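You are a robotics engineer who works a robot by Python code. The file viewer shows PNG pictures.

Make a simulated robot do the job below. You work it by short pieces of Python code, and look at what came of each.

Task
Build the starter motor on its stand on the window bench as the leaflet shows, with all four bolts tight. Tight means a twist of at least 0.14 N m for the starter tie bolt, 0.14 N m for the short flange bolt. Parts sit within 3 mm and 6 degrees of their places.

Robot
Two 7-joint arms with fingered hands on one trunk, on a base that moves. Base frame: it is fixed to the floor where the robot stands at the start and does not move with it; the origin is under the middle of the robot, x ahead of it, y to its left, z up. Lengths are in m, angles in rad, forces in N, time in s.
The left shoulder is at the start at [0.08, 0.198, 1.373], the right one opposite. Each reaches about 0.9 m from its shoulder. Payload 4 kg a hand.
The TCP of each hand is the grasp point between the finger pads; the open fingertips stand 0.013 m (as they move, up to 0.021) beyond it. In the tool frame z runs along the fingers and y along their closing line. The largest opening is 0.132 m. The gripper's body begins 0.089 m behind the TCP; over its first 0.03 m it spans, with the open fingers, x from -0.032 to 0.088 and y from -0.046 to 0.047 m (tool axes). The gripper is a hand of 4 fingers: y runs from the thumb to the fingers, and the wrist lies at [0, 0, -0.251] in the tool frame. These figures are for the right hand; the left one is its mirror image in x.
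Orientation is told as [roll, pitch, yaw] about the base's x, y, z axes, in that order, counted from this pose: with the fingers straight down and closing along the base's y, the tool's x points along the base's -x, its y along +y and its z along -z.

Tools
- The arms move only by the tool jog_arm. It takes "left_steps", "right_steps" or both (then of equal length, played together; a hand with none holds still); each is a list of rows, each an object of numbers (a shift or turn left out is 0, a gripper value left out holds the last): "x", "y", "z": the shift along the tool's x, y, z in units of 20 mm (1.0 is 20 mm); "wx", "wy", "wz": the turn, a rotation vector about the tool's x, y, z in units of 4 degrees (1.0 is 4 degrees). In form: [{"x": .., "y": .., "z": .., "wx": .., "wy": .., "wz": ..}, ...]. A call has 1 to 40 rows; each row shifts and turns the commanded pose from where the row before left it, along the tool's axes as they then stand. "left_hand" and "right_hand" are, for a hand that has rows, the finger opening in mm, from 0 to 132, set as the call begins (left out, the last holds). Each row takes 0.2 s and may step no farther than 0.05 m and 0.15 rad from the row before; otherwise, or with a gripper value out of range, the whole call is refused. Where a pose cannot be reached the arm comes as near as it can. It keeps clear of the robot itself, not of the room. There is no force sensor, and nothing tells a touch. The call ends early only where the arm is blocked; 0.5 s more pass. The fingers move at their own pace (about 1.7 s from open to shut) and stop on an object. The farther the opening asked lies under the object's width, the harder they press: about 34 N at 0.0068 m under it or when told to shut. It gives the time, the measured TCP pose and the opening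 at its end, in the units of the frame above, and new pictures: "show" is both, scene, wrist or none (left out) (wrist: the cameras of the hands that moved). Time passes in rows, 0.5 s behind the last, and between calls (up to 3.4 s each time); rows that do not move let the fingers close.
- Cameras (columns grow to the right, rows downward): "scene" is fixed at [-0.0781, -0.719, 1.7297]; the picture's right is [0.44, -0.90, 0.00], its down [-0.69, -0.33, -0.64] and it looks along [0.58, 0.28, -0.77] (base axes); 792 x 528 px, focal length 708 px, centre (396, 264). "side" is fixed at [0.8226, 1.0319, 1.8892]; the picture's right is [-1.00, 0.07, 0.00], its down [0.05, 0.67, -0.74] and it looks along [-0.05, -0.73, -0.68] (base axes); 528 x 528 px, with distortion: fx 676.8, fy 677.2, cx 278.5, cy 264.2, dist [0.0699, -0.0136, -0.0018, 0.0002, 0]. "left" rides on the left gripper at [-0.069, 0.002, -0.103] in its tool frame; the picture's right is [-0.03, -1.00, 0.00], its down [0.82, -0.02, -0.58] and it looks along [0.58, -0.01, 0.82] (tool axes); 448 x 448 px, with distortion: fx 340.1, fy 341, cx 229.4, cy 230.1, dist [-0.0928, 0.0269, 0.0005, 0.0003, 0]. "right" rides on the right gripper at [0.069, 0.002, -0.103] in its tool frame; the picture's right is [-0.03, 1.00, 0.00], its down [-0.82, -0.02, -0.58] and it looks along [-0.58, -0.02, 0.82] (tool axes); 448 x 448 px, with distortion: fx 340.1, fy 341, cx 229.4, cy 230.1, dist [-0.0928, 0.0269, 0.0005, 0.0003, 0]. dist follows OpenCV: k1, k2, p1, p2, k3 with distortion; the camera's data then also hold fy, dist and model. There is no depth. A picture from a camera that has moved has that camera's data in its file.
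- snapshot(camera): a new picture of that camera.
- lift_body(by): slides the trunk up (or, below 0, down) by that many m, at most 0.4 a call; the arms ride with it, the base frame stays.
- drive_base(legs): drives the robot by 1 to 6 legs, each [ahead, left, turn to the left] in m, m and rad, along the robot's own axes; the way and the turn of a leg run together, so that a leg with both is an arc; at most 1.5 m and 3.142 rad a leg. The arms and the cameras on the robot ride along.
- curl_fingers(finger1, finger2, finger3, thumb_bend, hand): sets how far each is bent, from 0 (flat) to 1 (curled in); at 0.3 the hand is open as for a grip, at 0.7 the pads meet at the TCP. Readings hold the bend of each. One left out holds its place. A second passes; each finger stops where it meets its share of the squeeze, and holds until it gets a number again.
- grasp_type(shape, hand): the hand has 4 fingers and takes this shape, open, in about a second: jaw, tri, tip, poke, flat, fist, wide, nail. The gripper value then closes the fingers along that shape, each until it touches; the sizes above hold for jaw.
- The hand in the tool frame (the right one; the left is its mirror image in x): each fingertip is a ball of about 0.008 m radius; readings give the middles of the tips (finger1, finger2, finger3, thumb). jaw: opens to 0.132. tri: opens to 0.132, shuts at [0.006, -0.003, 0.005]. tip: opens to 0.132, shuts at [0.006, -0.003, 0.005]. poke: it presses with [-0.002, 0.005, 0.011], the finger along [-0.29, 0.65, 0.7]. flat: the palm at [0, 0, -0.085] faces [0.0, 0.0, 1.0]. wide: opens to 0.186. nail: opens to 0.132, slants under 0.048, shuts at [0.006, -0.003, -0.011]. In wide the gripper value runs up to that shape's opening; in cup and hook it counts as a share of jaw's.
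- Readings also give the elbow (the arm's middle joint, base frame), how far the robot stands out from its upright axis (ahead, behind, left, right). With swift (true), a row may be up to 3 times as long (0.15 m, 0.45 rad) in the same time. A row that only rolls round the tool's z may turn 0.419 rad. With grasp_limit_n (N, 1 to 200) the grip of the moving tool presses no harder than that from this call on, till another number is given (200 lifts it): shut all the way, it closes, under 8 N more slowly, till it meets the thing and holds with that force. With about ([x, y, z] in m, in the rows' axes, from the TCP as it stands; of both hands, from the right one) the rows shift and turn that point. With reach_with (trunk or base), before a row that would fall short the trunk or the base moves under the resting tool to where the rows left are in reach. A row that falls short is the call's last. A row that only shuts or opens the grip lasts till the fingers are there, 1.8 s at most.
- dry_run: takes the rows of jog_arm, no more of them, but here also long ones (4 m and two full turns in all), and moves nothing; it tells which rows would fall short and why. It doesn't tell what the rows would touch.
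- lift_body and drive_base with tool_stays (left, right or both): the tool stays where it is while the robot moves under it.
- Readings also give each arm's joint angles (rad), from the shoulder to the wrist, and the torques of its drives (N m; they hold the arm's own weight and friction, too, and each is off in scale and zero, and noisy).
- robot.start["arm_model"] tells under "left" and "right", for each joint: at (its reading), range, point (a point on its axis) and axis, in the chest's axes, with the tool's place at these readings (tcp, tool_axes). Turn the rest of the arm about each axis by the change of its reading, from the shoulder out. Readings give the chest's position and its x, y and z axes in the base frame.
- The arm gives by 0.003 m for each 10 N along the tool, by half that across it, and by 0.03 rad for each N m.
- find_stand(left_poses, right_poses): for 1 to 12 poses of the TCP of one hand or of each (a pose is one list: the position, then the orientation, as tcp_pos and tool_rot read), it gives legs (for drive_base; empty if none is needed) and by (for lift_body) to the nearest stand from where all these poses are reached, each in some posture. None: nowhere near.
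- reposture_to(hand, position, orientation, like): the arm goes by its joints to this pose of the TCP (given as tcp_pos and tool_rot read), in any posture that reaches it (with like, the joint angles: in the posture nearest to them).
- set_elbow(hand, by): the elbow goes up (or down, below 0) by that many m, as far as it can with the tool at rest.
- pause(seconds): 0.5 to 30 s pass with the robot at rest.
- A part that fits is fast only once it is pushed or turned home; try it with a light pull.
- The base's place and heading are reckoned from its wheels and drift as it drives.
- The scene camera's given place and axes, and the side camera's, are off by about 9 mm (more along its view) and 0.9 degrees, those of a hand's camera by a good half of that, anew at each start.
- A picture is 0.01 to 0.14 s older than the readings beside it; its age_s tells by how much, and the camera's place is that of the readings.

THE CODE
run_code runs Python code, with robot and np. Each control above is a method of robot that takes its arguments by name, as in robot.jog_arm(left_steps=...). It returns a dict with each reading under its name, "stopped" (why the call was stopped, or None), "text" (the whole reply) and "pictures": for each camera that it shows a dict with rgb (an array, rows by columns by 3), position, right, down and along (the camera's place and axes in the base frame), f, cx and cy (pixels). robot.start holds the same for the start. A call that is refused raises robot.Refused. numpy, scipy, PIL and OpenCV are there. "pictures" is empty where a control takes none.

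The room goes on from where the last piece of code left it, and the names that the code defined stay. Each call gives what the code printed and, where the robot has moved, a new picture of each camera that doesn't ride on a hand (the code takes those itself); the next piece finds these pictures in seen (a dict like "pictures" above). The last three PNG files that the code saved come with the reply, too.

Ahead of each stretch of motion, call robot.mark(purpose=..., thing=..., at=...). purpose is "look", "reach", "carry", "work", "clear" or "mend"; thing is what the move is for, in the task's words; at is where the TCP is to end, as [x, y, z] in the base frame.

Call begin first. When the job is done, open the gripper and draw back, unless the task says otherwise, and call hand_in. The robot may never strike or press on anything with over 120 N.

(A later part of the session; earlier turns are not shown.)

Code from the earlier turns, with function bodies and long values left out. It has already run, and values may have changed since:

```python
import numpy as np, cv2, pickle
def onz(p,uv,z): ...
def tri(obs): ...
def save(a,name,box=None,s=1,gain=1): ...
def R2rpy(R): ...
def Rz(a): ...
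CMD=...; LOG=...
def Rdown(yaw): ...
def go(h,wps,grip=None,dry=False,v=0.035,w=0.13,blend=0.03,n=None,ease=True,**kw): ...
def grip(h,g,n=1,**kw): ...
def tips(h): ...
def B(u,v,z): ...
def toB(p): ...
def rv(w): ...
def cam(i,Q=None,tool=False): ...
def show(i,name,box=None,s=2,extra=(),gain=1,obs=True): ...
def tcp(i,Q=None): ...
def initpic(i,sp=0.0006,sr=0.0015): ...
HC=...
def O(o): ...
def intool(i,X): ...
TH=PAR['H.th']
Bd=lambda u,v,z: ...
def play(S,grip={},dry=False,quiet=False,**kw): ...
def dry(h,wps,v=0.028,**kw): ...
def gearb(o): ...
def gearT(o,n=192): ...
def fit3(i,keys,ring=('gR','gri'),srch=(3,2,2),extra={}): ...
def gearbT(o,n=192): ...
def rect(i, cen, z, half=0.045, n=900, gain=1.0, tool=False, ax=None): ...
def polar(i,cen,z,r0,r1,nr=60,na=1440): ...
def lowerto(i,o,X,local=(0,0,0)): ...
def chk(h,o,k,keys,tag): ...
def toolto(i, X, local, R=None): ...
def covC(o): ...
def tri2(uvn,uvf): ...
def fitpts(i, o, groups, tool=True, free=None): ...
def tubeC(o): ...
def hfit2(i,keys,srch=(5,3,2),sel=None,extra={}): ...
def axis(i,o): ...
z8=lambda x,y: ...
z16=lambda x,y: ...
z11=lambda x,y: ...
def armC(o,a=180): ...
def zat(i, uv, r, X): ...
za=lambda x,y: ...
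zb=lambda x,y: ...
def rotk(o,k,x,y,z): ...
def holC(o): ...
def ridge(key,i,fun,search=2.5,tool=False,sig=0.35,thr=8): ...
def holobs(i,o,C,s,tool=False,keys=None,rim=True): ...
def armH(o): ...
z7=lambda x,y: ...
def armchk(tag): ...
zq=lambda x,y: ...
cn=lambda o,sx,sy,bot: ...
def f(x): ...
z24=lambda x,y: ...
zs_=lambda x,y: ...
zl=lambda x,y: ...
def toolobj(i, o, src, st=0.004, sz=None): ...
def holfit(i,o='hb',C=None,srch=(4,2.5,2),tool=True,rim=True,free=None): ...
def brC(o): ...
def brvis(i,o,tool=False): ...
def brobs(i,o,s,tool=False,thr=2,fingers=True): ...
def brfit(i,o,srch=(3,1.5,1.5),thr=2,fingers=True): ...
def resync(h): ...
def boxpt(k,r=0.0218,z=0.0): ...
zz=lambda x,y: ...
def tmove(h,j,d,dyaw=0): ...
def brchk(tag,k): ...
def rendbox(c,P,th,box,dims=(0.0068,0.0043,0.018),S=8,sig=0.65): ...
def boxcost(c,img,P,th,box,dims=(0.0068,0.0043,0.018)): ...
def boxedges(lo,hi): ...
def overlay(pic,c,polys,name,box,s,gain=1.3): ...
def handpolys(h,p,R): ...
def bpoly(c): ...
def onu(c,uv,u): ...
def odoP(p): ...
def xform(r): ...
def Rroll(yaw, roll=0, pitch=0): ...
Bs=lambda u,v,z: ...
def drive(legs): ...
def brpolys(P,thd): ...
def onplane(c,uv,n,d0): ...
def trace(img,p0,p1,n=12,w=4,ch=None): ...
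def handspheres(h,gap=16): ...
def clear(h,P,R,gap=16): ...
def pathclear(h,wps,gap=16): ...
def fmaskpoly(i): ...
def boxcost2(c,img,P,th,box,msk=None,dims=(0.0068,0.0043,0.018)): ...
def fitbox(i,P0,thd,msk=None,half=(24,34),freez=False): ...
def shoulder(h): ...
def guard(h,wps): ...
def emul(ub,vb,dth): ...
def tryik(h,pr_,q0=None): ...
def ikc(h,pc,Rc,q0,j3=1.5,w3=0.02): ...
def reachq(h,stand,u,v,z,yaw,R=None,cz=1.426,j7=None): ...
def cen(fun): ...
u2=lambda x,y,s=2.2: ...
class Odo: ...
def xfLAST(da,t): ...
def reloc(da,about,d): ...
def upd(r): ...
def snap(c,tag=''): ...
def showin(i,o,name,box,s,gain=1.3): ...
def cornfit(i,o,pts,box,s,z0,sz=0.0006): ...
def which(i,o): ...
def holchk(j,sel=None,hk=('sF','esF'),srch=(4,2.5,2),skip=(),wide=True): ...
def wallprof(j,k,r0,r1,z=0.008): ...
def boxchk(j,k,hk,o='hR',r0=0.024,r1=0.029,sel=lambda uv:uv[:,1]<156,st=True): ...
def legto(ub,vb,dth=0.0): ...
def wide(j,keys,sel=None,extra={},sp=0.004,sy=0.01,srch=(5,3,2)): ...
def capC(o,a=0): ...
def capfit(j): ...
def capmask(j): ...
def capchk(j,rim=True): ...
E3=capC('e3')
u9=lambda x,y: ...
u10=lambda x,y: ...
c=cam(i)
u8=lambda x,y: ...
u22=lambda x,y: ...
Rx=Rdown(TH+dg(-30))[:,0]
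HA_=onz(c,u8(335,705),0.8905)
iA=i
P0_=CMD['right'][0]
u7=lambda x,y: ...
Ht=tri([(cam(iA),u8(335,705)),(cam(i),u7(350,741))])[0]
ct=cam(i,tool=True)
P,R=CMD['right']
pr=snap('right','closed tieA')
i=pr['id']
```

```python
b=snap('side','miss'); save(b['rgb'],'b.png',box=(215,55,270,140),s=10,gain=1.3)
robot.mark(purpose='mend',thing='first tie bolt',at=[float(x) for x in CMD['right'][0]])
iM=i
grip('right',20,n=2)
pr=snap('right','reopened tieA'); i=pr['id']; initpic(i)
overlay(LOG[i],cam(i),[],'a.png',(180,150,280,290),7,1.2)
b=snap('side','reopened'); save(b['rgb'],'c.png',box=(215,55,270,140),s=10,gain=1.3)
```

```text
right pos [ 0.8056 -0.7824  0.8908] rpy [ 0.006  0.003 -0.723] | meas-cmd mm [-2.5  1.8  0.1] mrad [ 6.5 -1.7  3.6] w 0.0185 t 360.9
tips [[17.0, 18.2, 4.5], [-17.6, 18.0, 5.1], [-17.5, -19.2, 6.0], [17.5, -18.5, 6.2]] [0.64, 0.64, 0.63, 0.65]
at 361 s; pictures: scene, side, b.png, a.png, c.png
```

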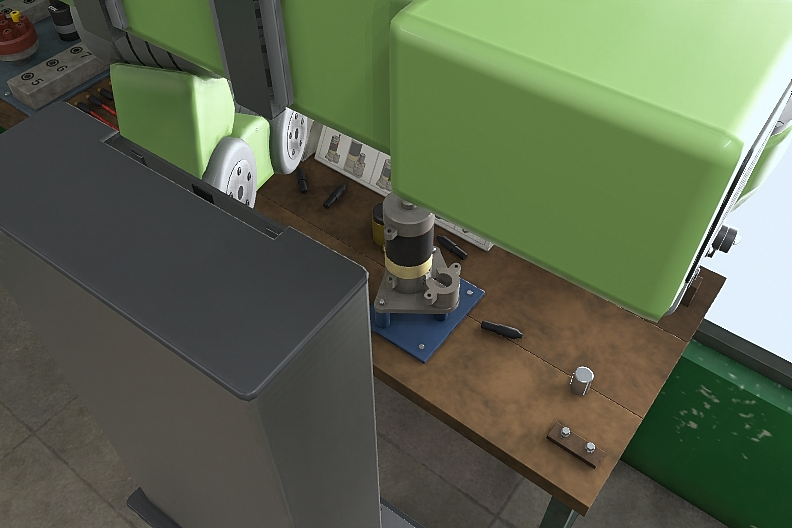

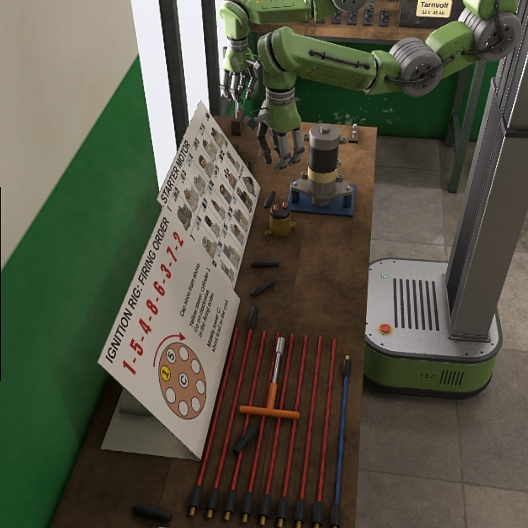

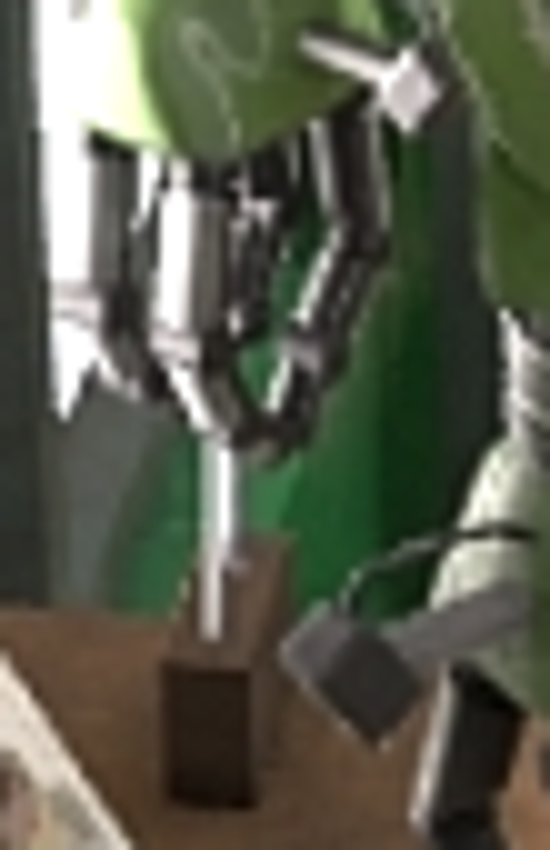

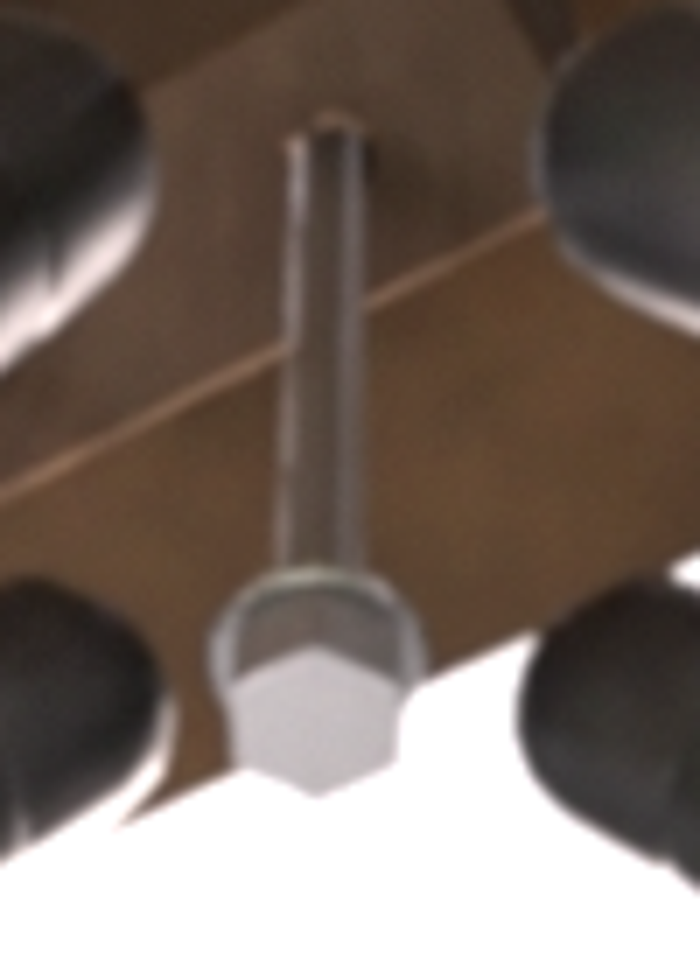

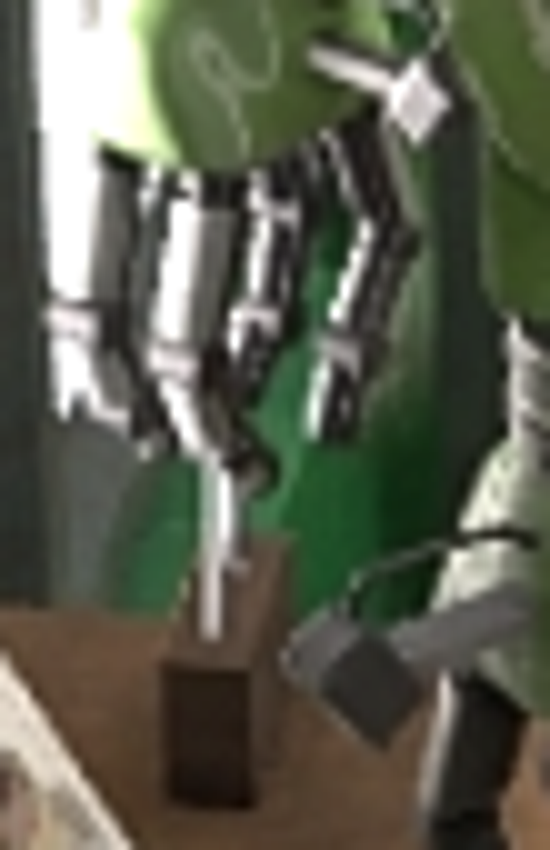

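```python
for ii,hd,hl in ((212,(350,741),(340,143)),(i,(316,722),(328,150))):
    c=cam(ii); hole=onz(c,u7(*hl),0.8083); print(ii,'hole',toB(hole),intool(ii,hole)*1000,'upright head',toB(onplane(c,u7(*hd),Rx,hole@Rx)))
    for z in (0.889,0.8905): print('   ',z,intool(ii,onz(c,u7(*hd),z))*1000)
print([ (p['id'],p['tag']) for p in LOG[-7:]])
ct=cam(iM,tool=True)
for z in (0,2,4,6): print(z,onz(ct,u7(330,604),z/1000)*1000,np.linalg.norm(onz(ct,u7(240,606),z/1000)-onz(ct,u7(419,604),z/1000))*1000)
```

```text
212 hole [ 0.2907 -0.3314  0.8083] [-18.0929  -0.7268  84.1384] upright head [ 0.2908 -0.3314  0.8905]
    0.889 [-18.9469  -0.0243   3.437 ]
    0.8905 [-17.7167  -0.0153   1.9423]
215 hole [ 0.2905 -0.3317  0.8083] [-17.9072  -1.7626  82.3585] upright head [ 0.2901 -0.3324  0.8871]
    0.889 [-16.0344  -1.983    1.6619]
    0.8905 [-14.8238  -1.9468   0.1668]
[(210, 'cap released'), (211, 'hover tieA'), (212, 'at tieA'), (213, 'closed tieA'), (214, 'miss'), (215, 'reopened tieA'), (216, 'reopened')]
0 [-6.324  -1.0154  0.    ] 9.922027048541969
2 [-7.7862 -1.0464  2.    ] 10.108401510918677
4 [-9.2484 -1.0775  4.    ] 10.294775973295385
6 [-10.7106  -1.1086   6.    ] 10.481150435672092
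at 361 s; pictures: none, as the robot has not moved
```

```python
P,R=tmove('right',i,(1.4,-1.4,9.3))
r=go('right',[(P,R)],v=0.004)
pr=snap('right','at tieA 2'); i=pr['id']; initpic(i); tips('right')
overlay(LOG[i],cam(i),[],'a.png',(180,150,280,300),6.5,1.3)
```

```text
right pos [ 0.8045 -0.7826  0.8816] rpy [ 0.006  0.005 -0.723] | meas-cmd mm [-1.7  1.7  0.2] mrad [ 7.8 -0.2  3.6] w 0.0185 t 362.0
tips [[17.0, 18.2, 4.5], [-17.6, 18.0, 5.1], [-18.1, -18.1, 5.2], [17.5, -18.5, 6.2]] [0.64, 0.64, 0.64, 0.65] jaw
at 362 s; pictures: scene, side, a.png
```

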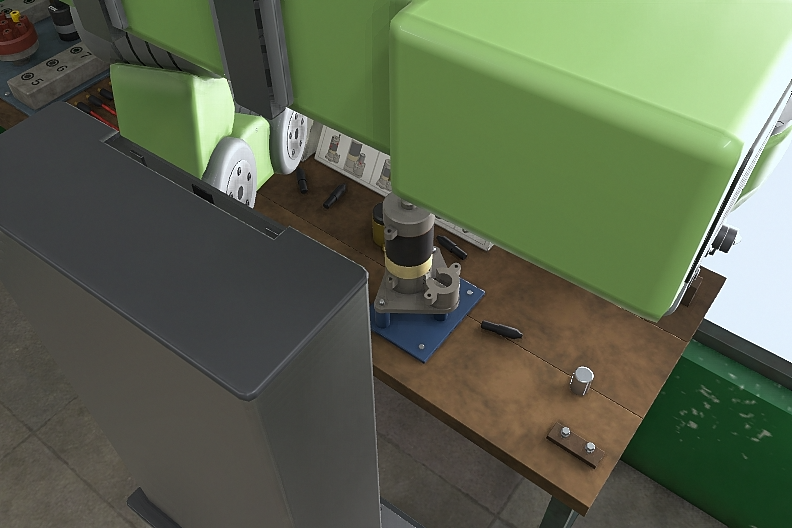

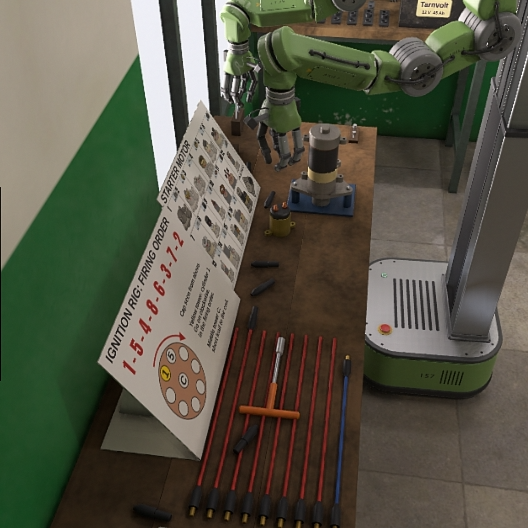

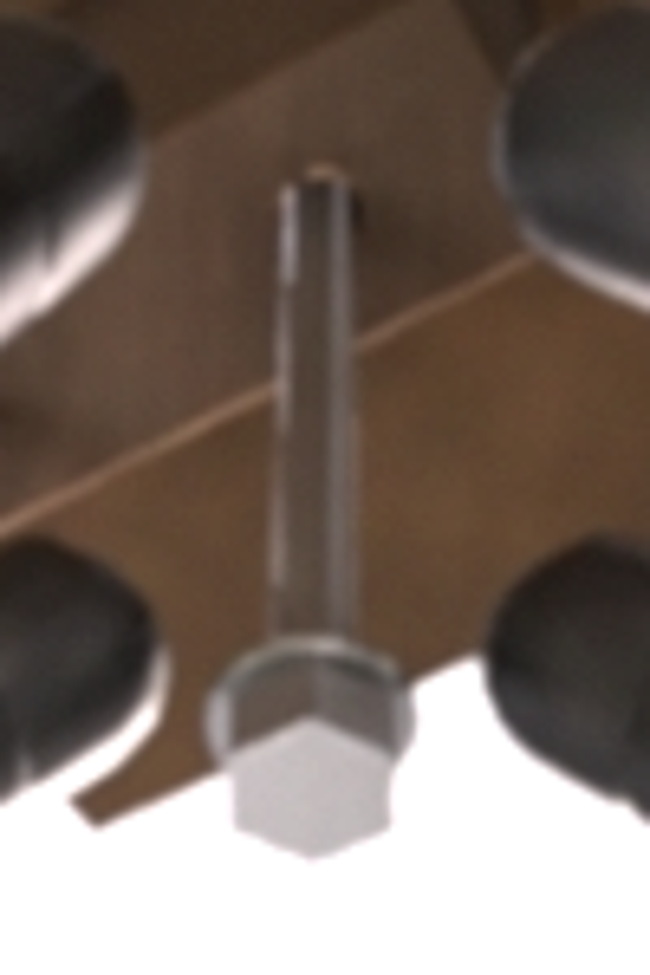

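```python
u65=lambda x,y:np.array([x,y])/6.5-0.42+[180,150]
c=cam(i); hd=intool(i,onz(c,u65(313,788),0.889))*1000; hl=intool(i,onz(c,u65(318,200),0.8083))*1000; print(hd,hl)
xs=hd[0]+(hl[0]-hd[0])*0.16; print('shank x at the tips',xs)
if abs(xs+18)<0.9:
    grip('right',0,n=8,grasp_limit_n=7)
    pr=snap('right','closed tieA 2'); i=pr['id']; initpic(i)
    overlay(LOG[i],cam(i),[],'a.png',(180,150,280,300),6.5,1.3)
```

```text
[-17.6296  -0.7489  -7.5372] [-19.5663  -0.5156  73.159 ]
shank x at the tips -17.939466628202734
right pos [ 0.8043 -0.7831  0.8817] rpy [ 0.006  0.005 -0.723] | meas-cmd mm [-1.9  1.2  0.3] mrad [ 7.8 -0.2  3.6] w 0.0 t 365.0
tips [[18.0, 6.5, 5.7], [-17.6, 9.3, 4.5], [-18.2, -7.4, 3.9], [17.8, -3.9, 4.9]] [0.7, 0.7, 0.7, 0.7]
at 365 s; pictures: scene, side, a.png
```

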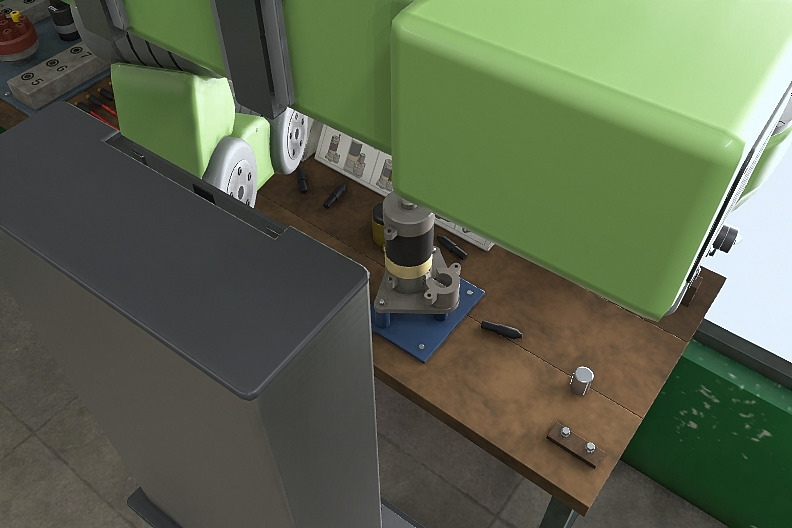

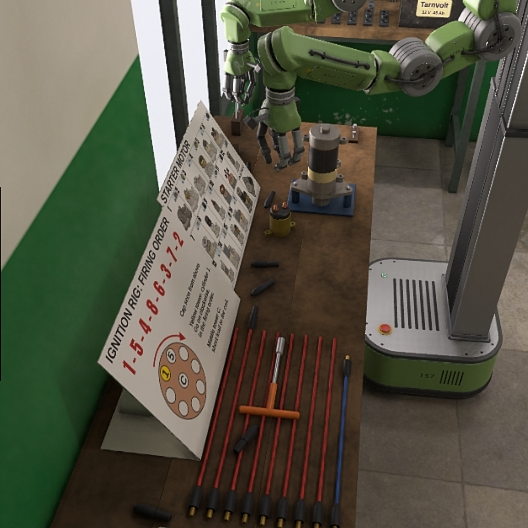

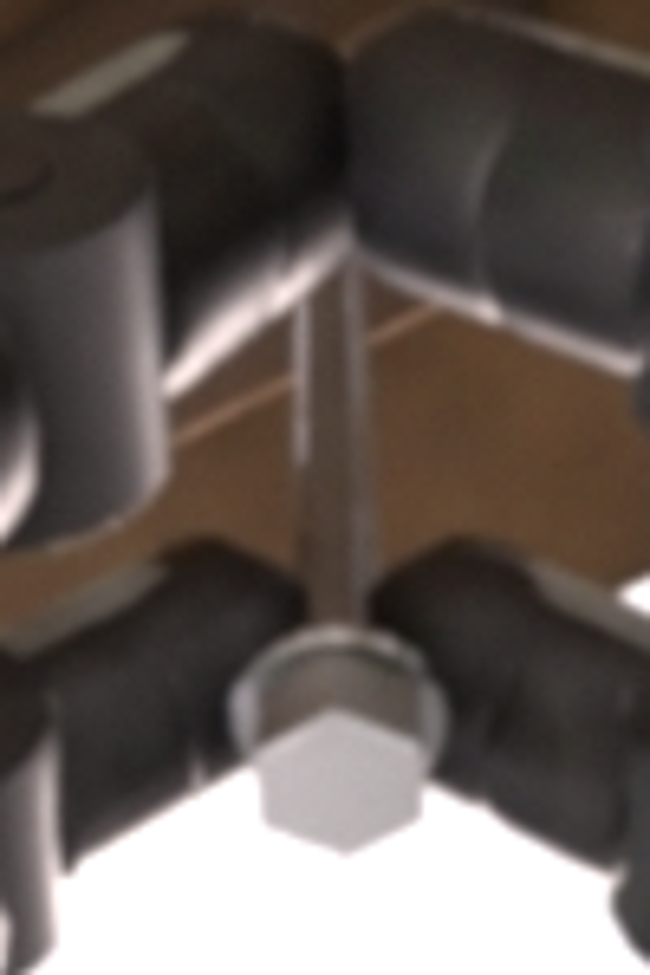

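```python
P,R=CMD['right']; iC=i
robot.mark(purpose='carry',thing='first tie bolt to the near ear of the end cap',at=[float(x) for x in B(-0.066,0,0.99)])
r=go('right',[(P+[0,0,0.066],R)],v=0.011); tips('right')
pr=snap('right','lifted tieA'); i=pr['id']; initpic(i)
overlay(LOG[i],cam(i),[],'a.png',(170,100,290,300),5,1.5)
b=snap('side','lifted'); save(b['rgb'],'b.png',box=(210,40,270,140),s=9,gain=1.2)
pl=snap('left','lifted tieA'); save(pl['rgb'],'c.png',s=2)
```

```text
right pos [ 0.8049 -0.7819  0.95  ] rpy [ 0.006  0.003 -0.723] | meas-cmd mm [-1.3  2.4  2.6] mrad [ 6.5 -1.7  3.6] w 0.0 t 366.9
tips [[18.0, 6.5, 5.7], [-17.6, 9.3, 4.5], [-18.2, -7.4, 3.9], [17.8, -3.9, 4.9]] [0.7, 0.7, 0.7, 0.7] jaw
at 367 s; pictures: scene, side, a.png, b.png, c.png
```

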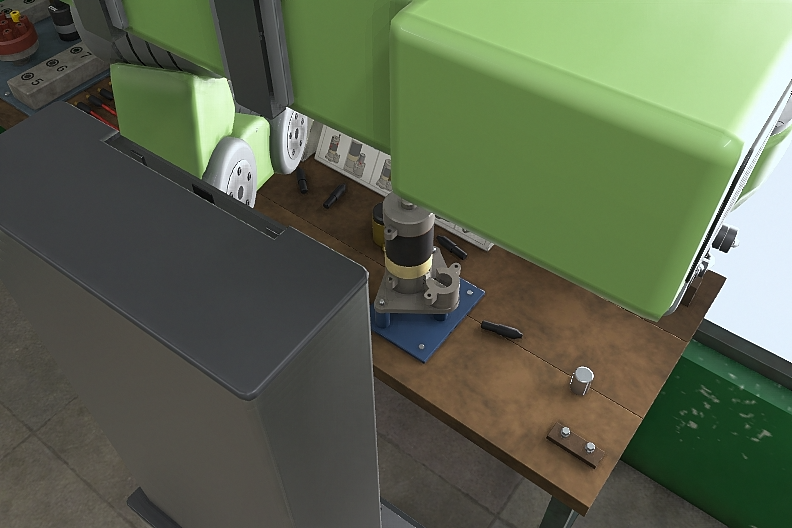

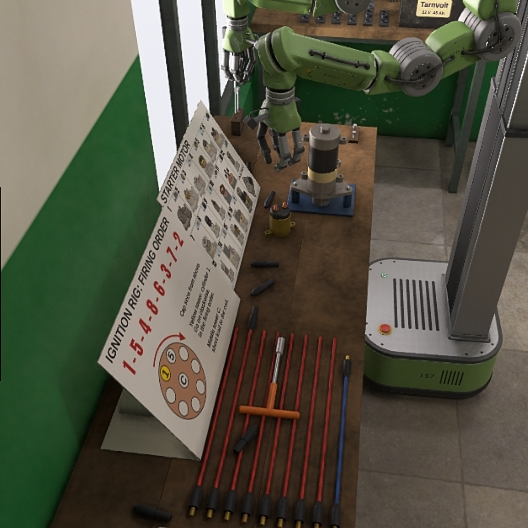

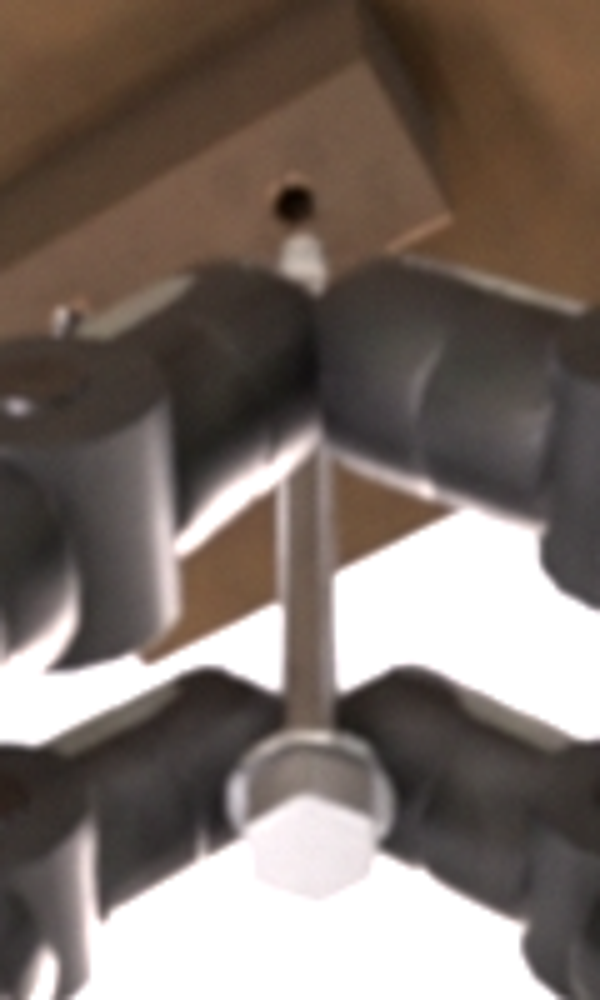

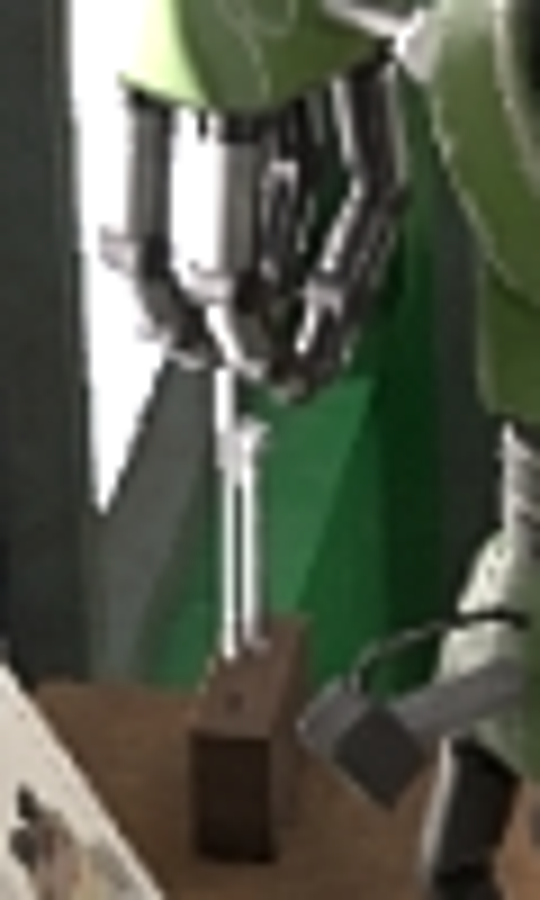

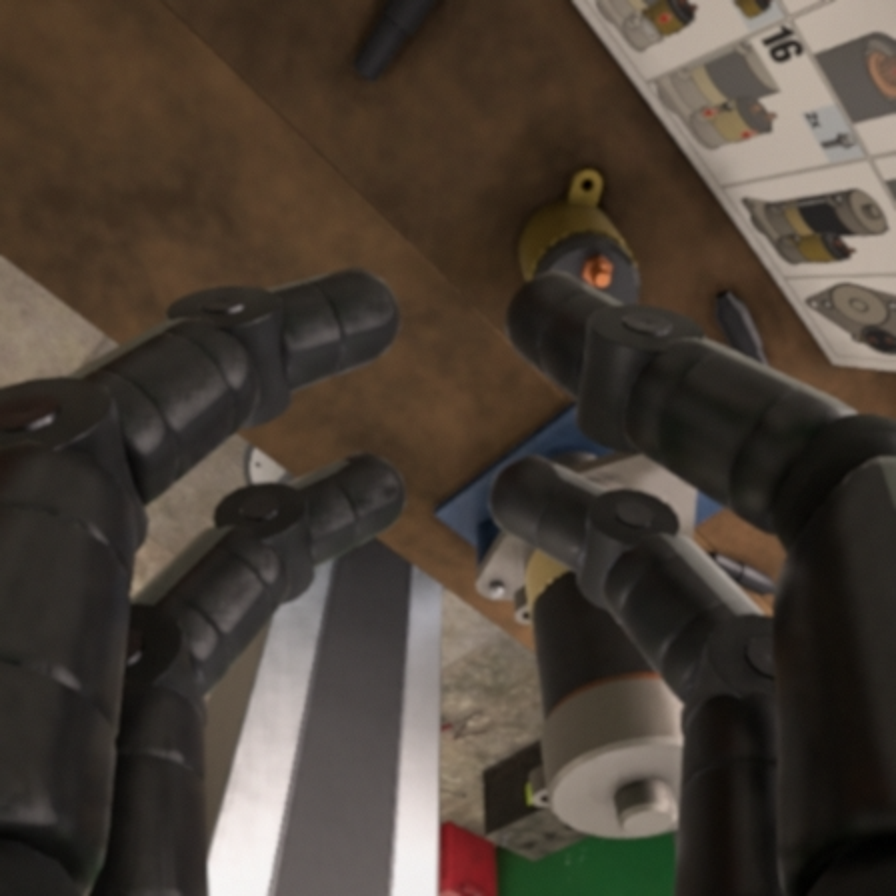

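```python
ct=cam(i,tool=True); u5=lambda x,y:np.array([x,y])/5-0.4+[170,100]
LB=0.129
def boltline(i,hd,tp_,zh=-0.0075):
    ct=cam(i,tool=True); H_=onz(ct,hd,zh); T_=onz(ct,tp_,zh+LB); T_[0]-=0.0018   # pixel = near edge of the pilot tip
    return H_,T_
BHd,BTp=boltline(i,u5(313,848),u5(302,230)); print(BHd*1000,BTp*1000)
def boltaim(i,Hd,Tp,X,yaw=None,frac=1.0):
    # command that sets the bolt upright with its tip at X
    tp,tR=tcp(i); cp,cR=LOG[i]['cmd']; a=tR@(Hd-Tp); a/=np.linalg.norm(a); ax=np.cross(a,[0,0,1]); dR=rv(ax*frac)
    if yaw is not None:
        xx_=-(dR@tR)[:,0]; dR=Rz((yaw-np.arctan2(xx_[1],xx_[0])+np.pi)%(2*np.pi)-np.pi)@dR
    return cp+(np.array(X)-dR@tR@Tp)-tp, dR@cR
earN=O('e3')+Rz(TH)@np.array([-0.048,0,0.0117]); earF=O('e3')+Rz(TH)@np.array([0.048,0,0.0117])
P,R=boltaim(i,BHd,BTp,earN+[0,0,0.007],yaw=TH); print(toB(P),R2rpy(R))
wr=[(B(0.24,-0.285,1.01),CMD['right'][1]),(B(0.045,-0.085,1.125),R),(B(-0.028,-0.033,1.127),R),(P+[0,0,0.018],R),(P,R)]
guard('right',wr); r=dry('right',wr)
```

```text
[-16.848    0.9942  -7.5   ] [-18.7545   0.5342 121.5   ]
[-0.0635 -0.003   1.1011] [-0.0028  0.0112 -0.2076]
guard (r,dz,margin) [(0.523, -0.422, 0.179), (0.425, -0.307, 0.021), (0.413, -0.305, 0.007), (0.418, -0.313, 0.008), (0.418, -0.331, 0.02)]
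26 every row is in reach
at 367 s; pictures: scene, side
```

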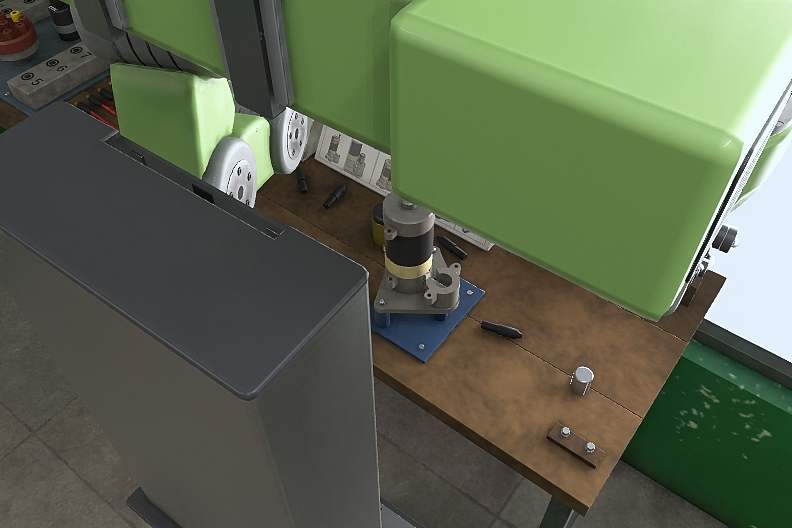

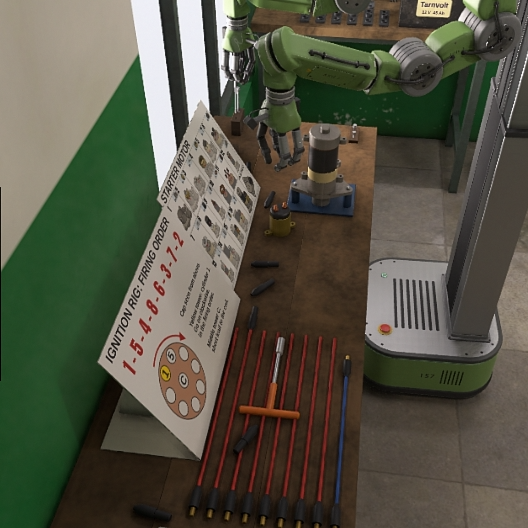

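```python
r=go('right',wr,v=0.028,blend=0.012); tips('right')
pr=snap('right','tieA hover'); j=pr['id']; initpic(j)
show(j,'a.png',box=(120,40,340,300),s=4,obs=False,extra=[E3['top'],E3['hM'],E3['eM'],E3['boss']]+[HC[k] for k in ('sN','esN','hN','eN','r3','r4')],gain=1.2)
pl=snap('left','tieA hover'); initpic(pl['id']); save(pl['rgb'],'b.png',box=(220,290,360,448),s=5,gain=1.5)
a=snap('scene','tieA hover'); save(a['rgb'],'c.png',box=(360,170,450,300),s=6,gain=1.5)
```

```text
right pos [ 0.5358 -0.4003  1.1072] rpy [ 0.005  0.009 -0.212] | meas-cmd mm [-2.3  1.6  6.1] mrad [ 7.2 -3.8 -4.5] w 0.0 t 372.8
tips [[18.0, 6.5, 5.7], [-17.7, 4.9, 3.6], [-17.6, -2.6, 3.5], [17.8, -3.9, 4.9]] [0.7, 0.71, 0.72, 0.7] jaw
at 373 s; pictures: scene, side, a.png, b.png, c.png
```

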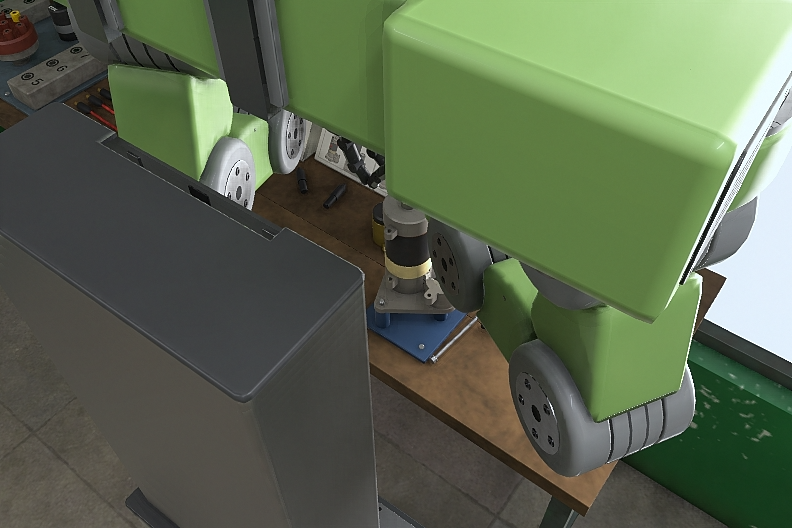

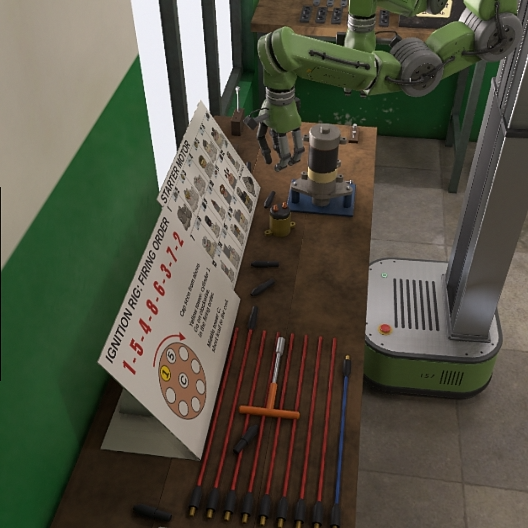

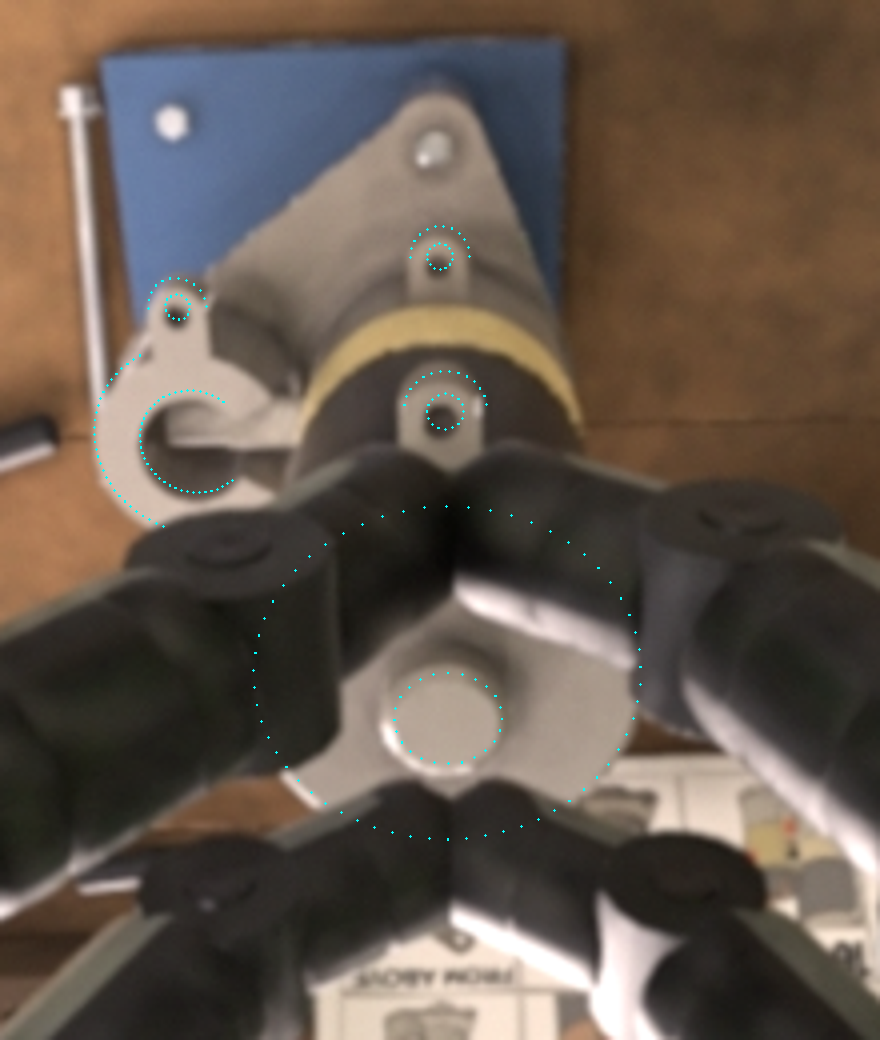

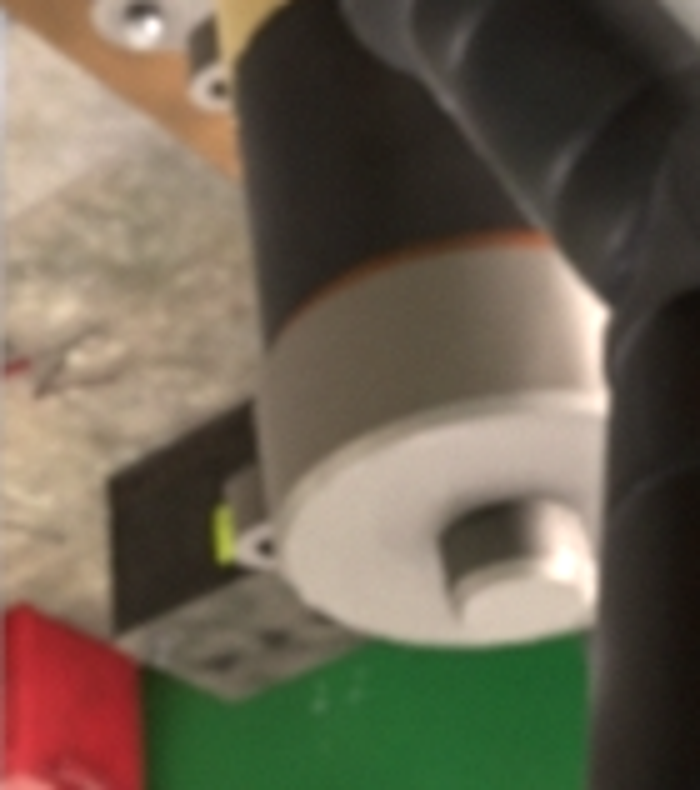

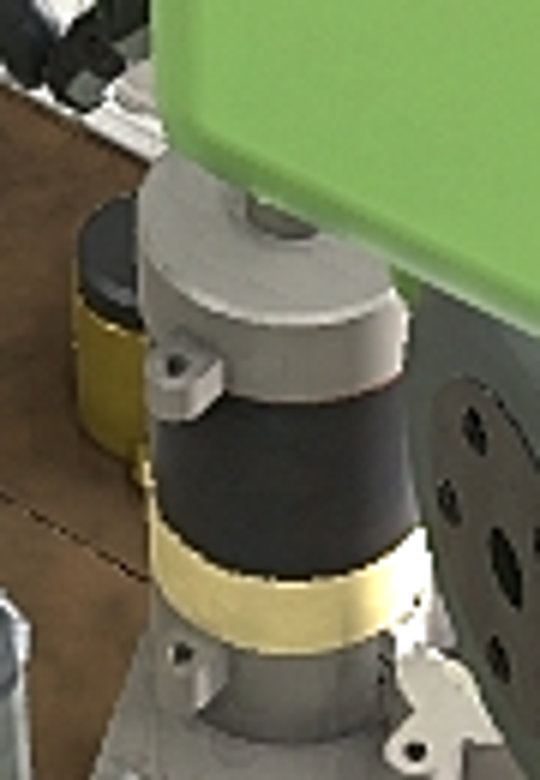

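```python
for p in LOG:
    if p['cam'] in('left','right') and p['read'].get(p['cam']+'_shape')=='nail': print(p['id'],p['cam'],p['tag'],p['read'][p['cam']+'_grip_width'],np.round(np.array(p['read'][p['cam']+'_fingertips'])*1000,1).tolist(),p['read'][p['cam']+'_bend'])
save(LOG[j]['rgb'],'a.png',box=(90,30,260,200),s=5.5,gain=1.2)
save(a['rgb'],'b.png',box=(400,280,520,380),s=7,gain=1.5)
```

```text
100 left nail open 0.1215 [[-18.3, 69.2, 7.3], [18.2, 71.6, 6.5], [18.2, -72.2, 5.3], [-18.2, -71.5, 6.0]] [0.33, 0.32, 0.31, 0.33]
101 left nail 38 0.0381 [[-17.9, 27.1, -11.1], [17.2, 27.0, -10.8], [17.5, -27.1, -11.0], [-18.2, -27.5, -10.9]] [0.63, 0.63, 0.63, 0.48]
104 left nail down 0.0382 [[-17.9, 27.1, -11.1], [17.2, 27.0, -10.8], [17.5, -27.1, -11.0], [-18.2, -27.5, -10.9]] [0.63, 0.63, 0.63, 0.48]
105 left nail down2 0.0387 [[-18.3, 26.9, -11.7], [17.2, 27.0, -10.8], [17.5, -27.1, -11.0], [-18.2, -27.5, -10.9]] [0.63, 0.63, 0.63, 0.48]
106 left nail shut 0.0163 [[-17.8, 21.0, -12.1], [18.4, 11.9, -11.1], [18.1, -8.6, -10.2], [-18.0, -18.6, -12.3]] [0.68, 0.73, 0.75, 0.52]
107 left cover lifted2 0.0108 [[-18.3, 19.9, -11.2], [17.6, 7.5, -11.8], [18.0, -3.4, -11.7], [-18.1, -18.2, -10.7]] [0.69, 0.75, 0.77, 0.53]
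108 left cover lifted3 0.0094 [[-17.4, 19.9, -10.8], [17.6, 7.5, -11.8], [18.0, -3.4, -11.7], [-17.7, -16.9, -9.5]] [0.69, 0.75, 0.77, 0.54]
109 left cover state 0.0094 [[-17.4, 19.9, -10.8], [17.6, 7.5, -11.8], [18.0, -3.4, -11.7], [-17.7, -16.9, -9.5]] [0.69, 0.75, 0.77, 0.54]
110 left cover lifted4 0.0093 [[-17.4, 19.9, -10.8], [17.6, 7.5, -11.8], [18.0, -3.4, -11.7], [-17.7, -16.9, -9.5]] [0.69, 0.75, 0.77, 0.54]
111 left cover hover 0.0097 [[-17.4, 19.9, -10.8], [17.6, 7.5, -11.8], [18.0, -3.4, -11.7], [-19.4, -16.9, -10.0]] [0.69, 0.75, 0.77, 0.54]
112 left cover low 0.0097 [[-17.4, 19.9, -10.8], [17.6, 7.5, -11.8], [18.0, -3.4, -11.7], [-19.4, -16.9, -10.0]] [0.69, 0.75, 0.77, 0.54]
113 left cover set 0.0303 [[-17.6, 23.0, -11.2], [18.3, 21.5, -10.9], [18.0, -22.6, -10.6], [-18.3, -23.0, -10.0]] [0.66, 0.66, 0.66, 0.51]
at 373 s; pictures: a.png, b.png
```

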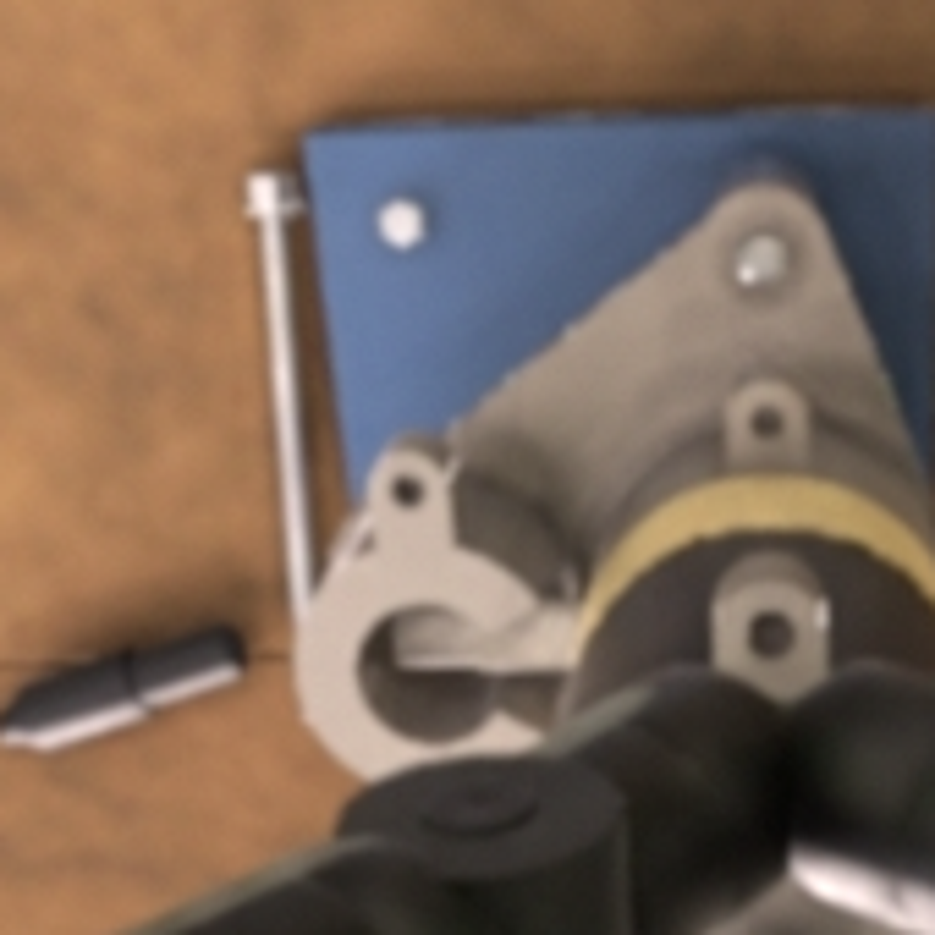

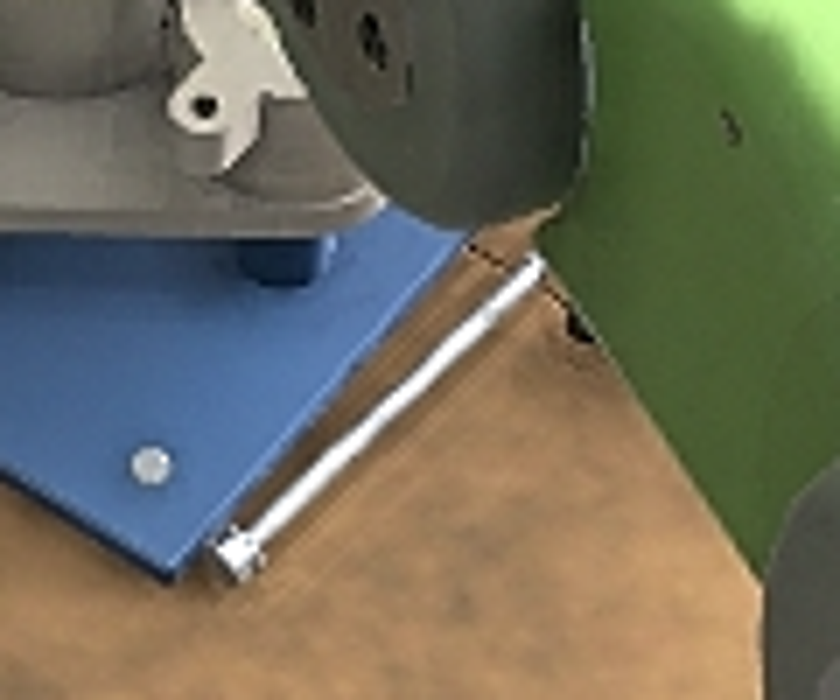

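```python
save(LOG[101]['rgb'],'a.png',box=(60,120,400,340),s=3,gain=1.8)
save(LOG[110]['rgb'],'b.png',box=(110,130,350,320),s=4.2,gain=1.8)
save(LOG[113]['rgb'],'c.png',box=(110,130,350,320),s=4.2,gain=1.6)
print([(p['id'],p['cam'],p['tag']) for p in LOG[98:116]])
```

```text
[(98, 'right', 'carrier turned'), (99, 'right', 'carrier look'), (100, 'left', 'nail open'), (101, 'left', 'nail 38'), (102, 'right', 'armature view'), (103, 'side', ''), (104, 'left', 'nail down'), (105, 'left', 'nail down2'), (106, 'left', 'nail shut'), (107, 'left', 'cover lifted2'), (108, 'left', 'cover lifted3'), (109, 'left', 'cover state'), (110, 'left', 'cover lifted4'), (111, 'left', 'cover hover'), (112, 'left', 'cover low'), (113, 'left', 'cover set'), (114, 'left', 'tube pre'), (115, 'left', 'tube low')]
at 373 s; pictures: a.png, b.png, c.png
```

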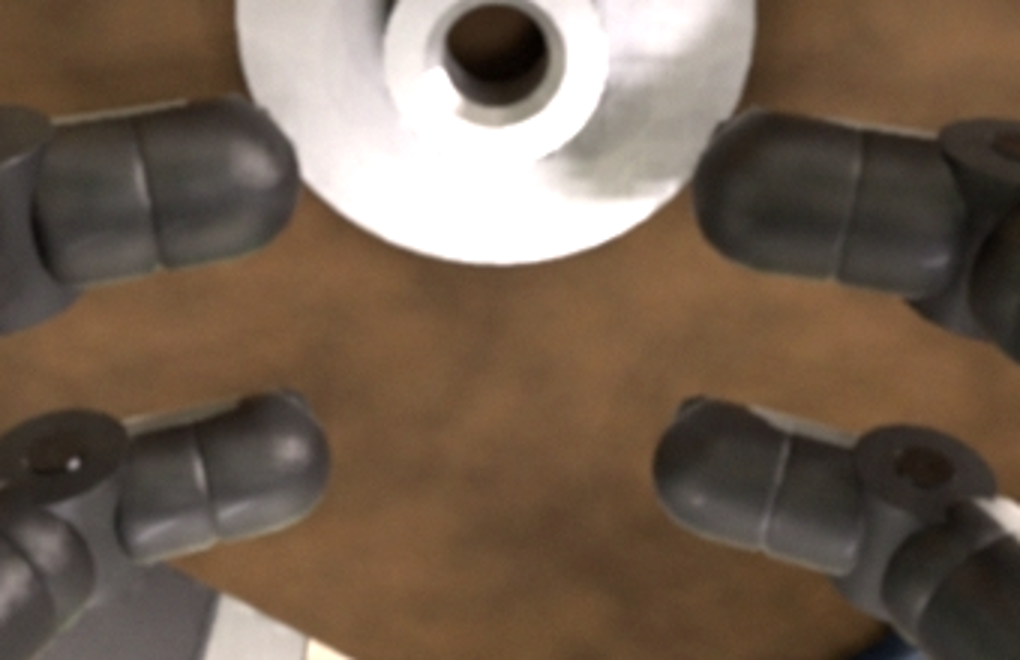

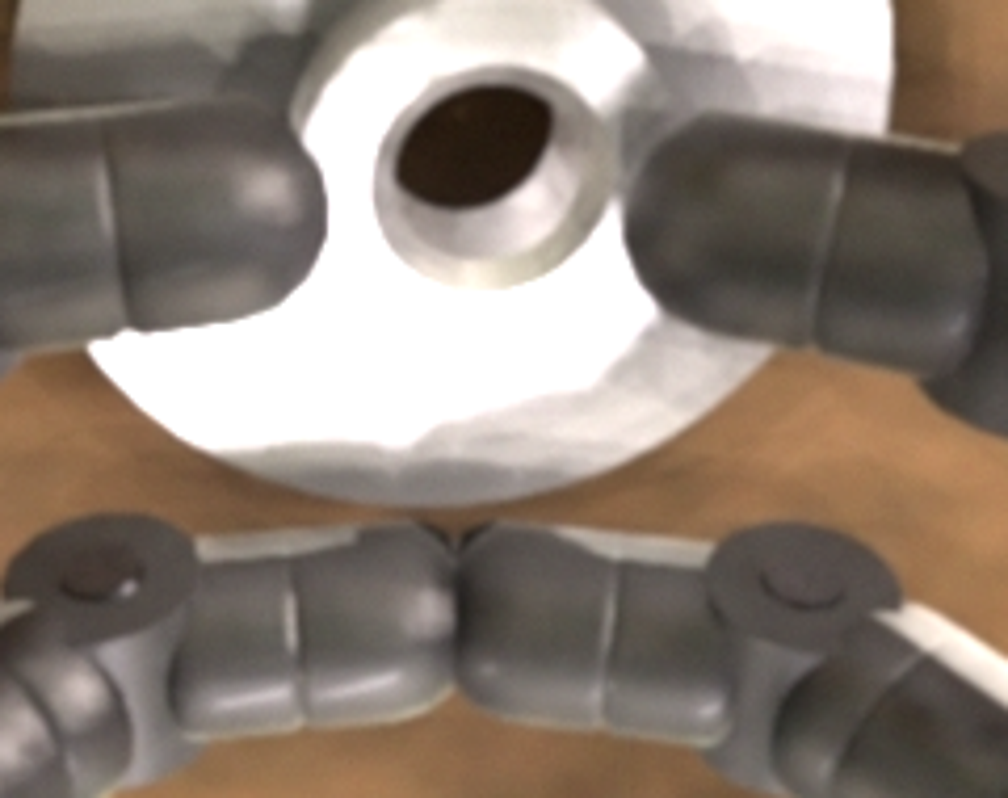

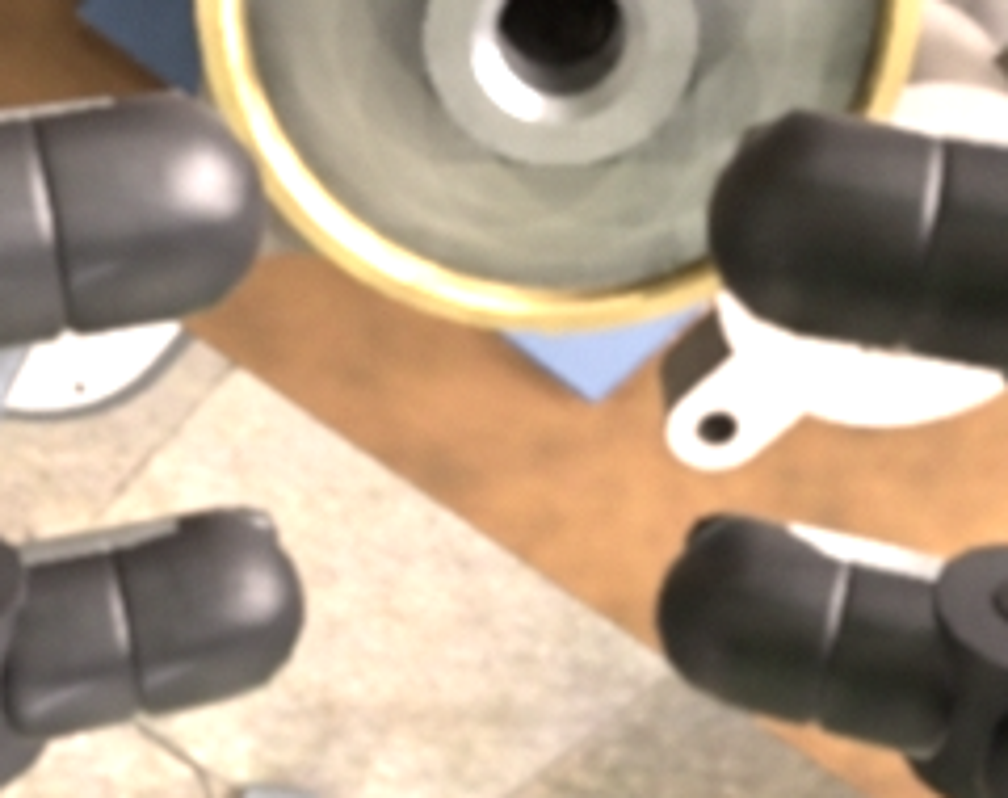

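```python
TB0=B(0.2905,-0.3712,0.889)
RB=Rdown(TH); resync('right')
GB=TB0-[0,0,0.0155]-RB@np.array([-0.018,0,0.005]); print(toB(GB))
wr=[(B(0.04,-0.09,1.09),RB),(GB+[0,0,0.08]+Bd(-30,20,0),RB),(GB+[0,0,0.036],RB)]
guard('right',wr)
robot.mark(purpose='reach',thing='second tie bolt',at=[float(x) for x in GB])
r=go('right',wr,grip=22,v=0.035,blend=0.04)
pr=snap('right','hover tieB'); i=pr['id']; initpic(i); tips('right')
overlay(LOG[i],cam(i),[(np.array([TB0,TB0-[0,0,0.0807]]),(0,255,0))],'a.png',(180,130,280,270),7,1.3)
```

```text
[ 0.2725 -0.3712  0.8785]
guard (r,dz,margin) [(0.419, -0.343, 0.027), (0.522, -0.475, 0.05), (0.552, -0.519, 0.206)]
right pos [ 0.7954 -0.8294  0.9086] rpy [ 0.008 -0.002 -0.204] | meas-cmd mm [ 2.4  0.8 -5.9] mrad [ 7.4 -3.6 -1. ] w 0.0209 t 378.2
tips [[18.1, 19.2, 4.5], [-18.2, 19.3, 6.0], [-18.2, -18.7, 4.4], [18.1, -19.2, 5.5]] [0.63, 0.63, 0.63, 0.64] jaw
at 378 s; pictures: scene, side, a.png
```

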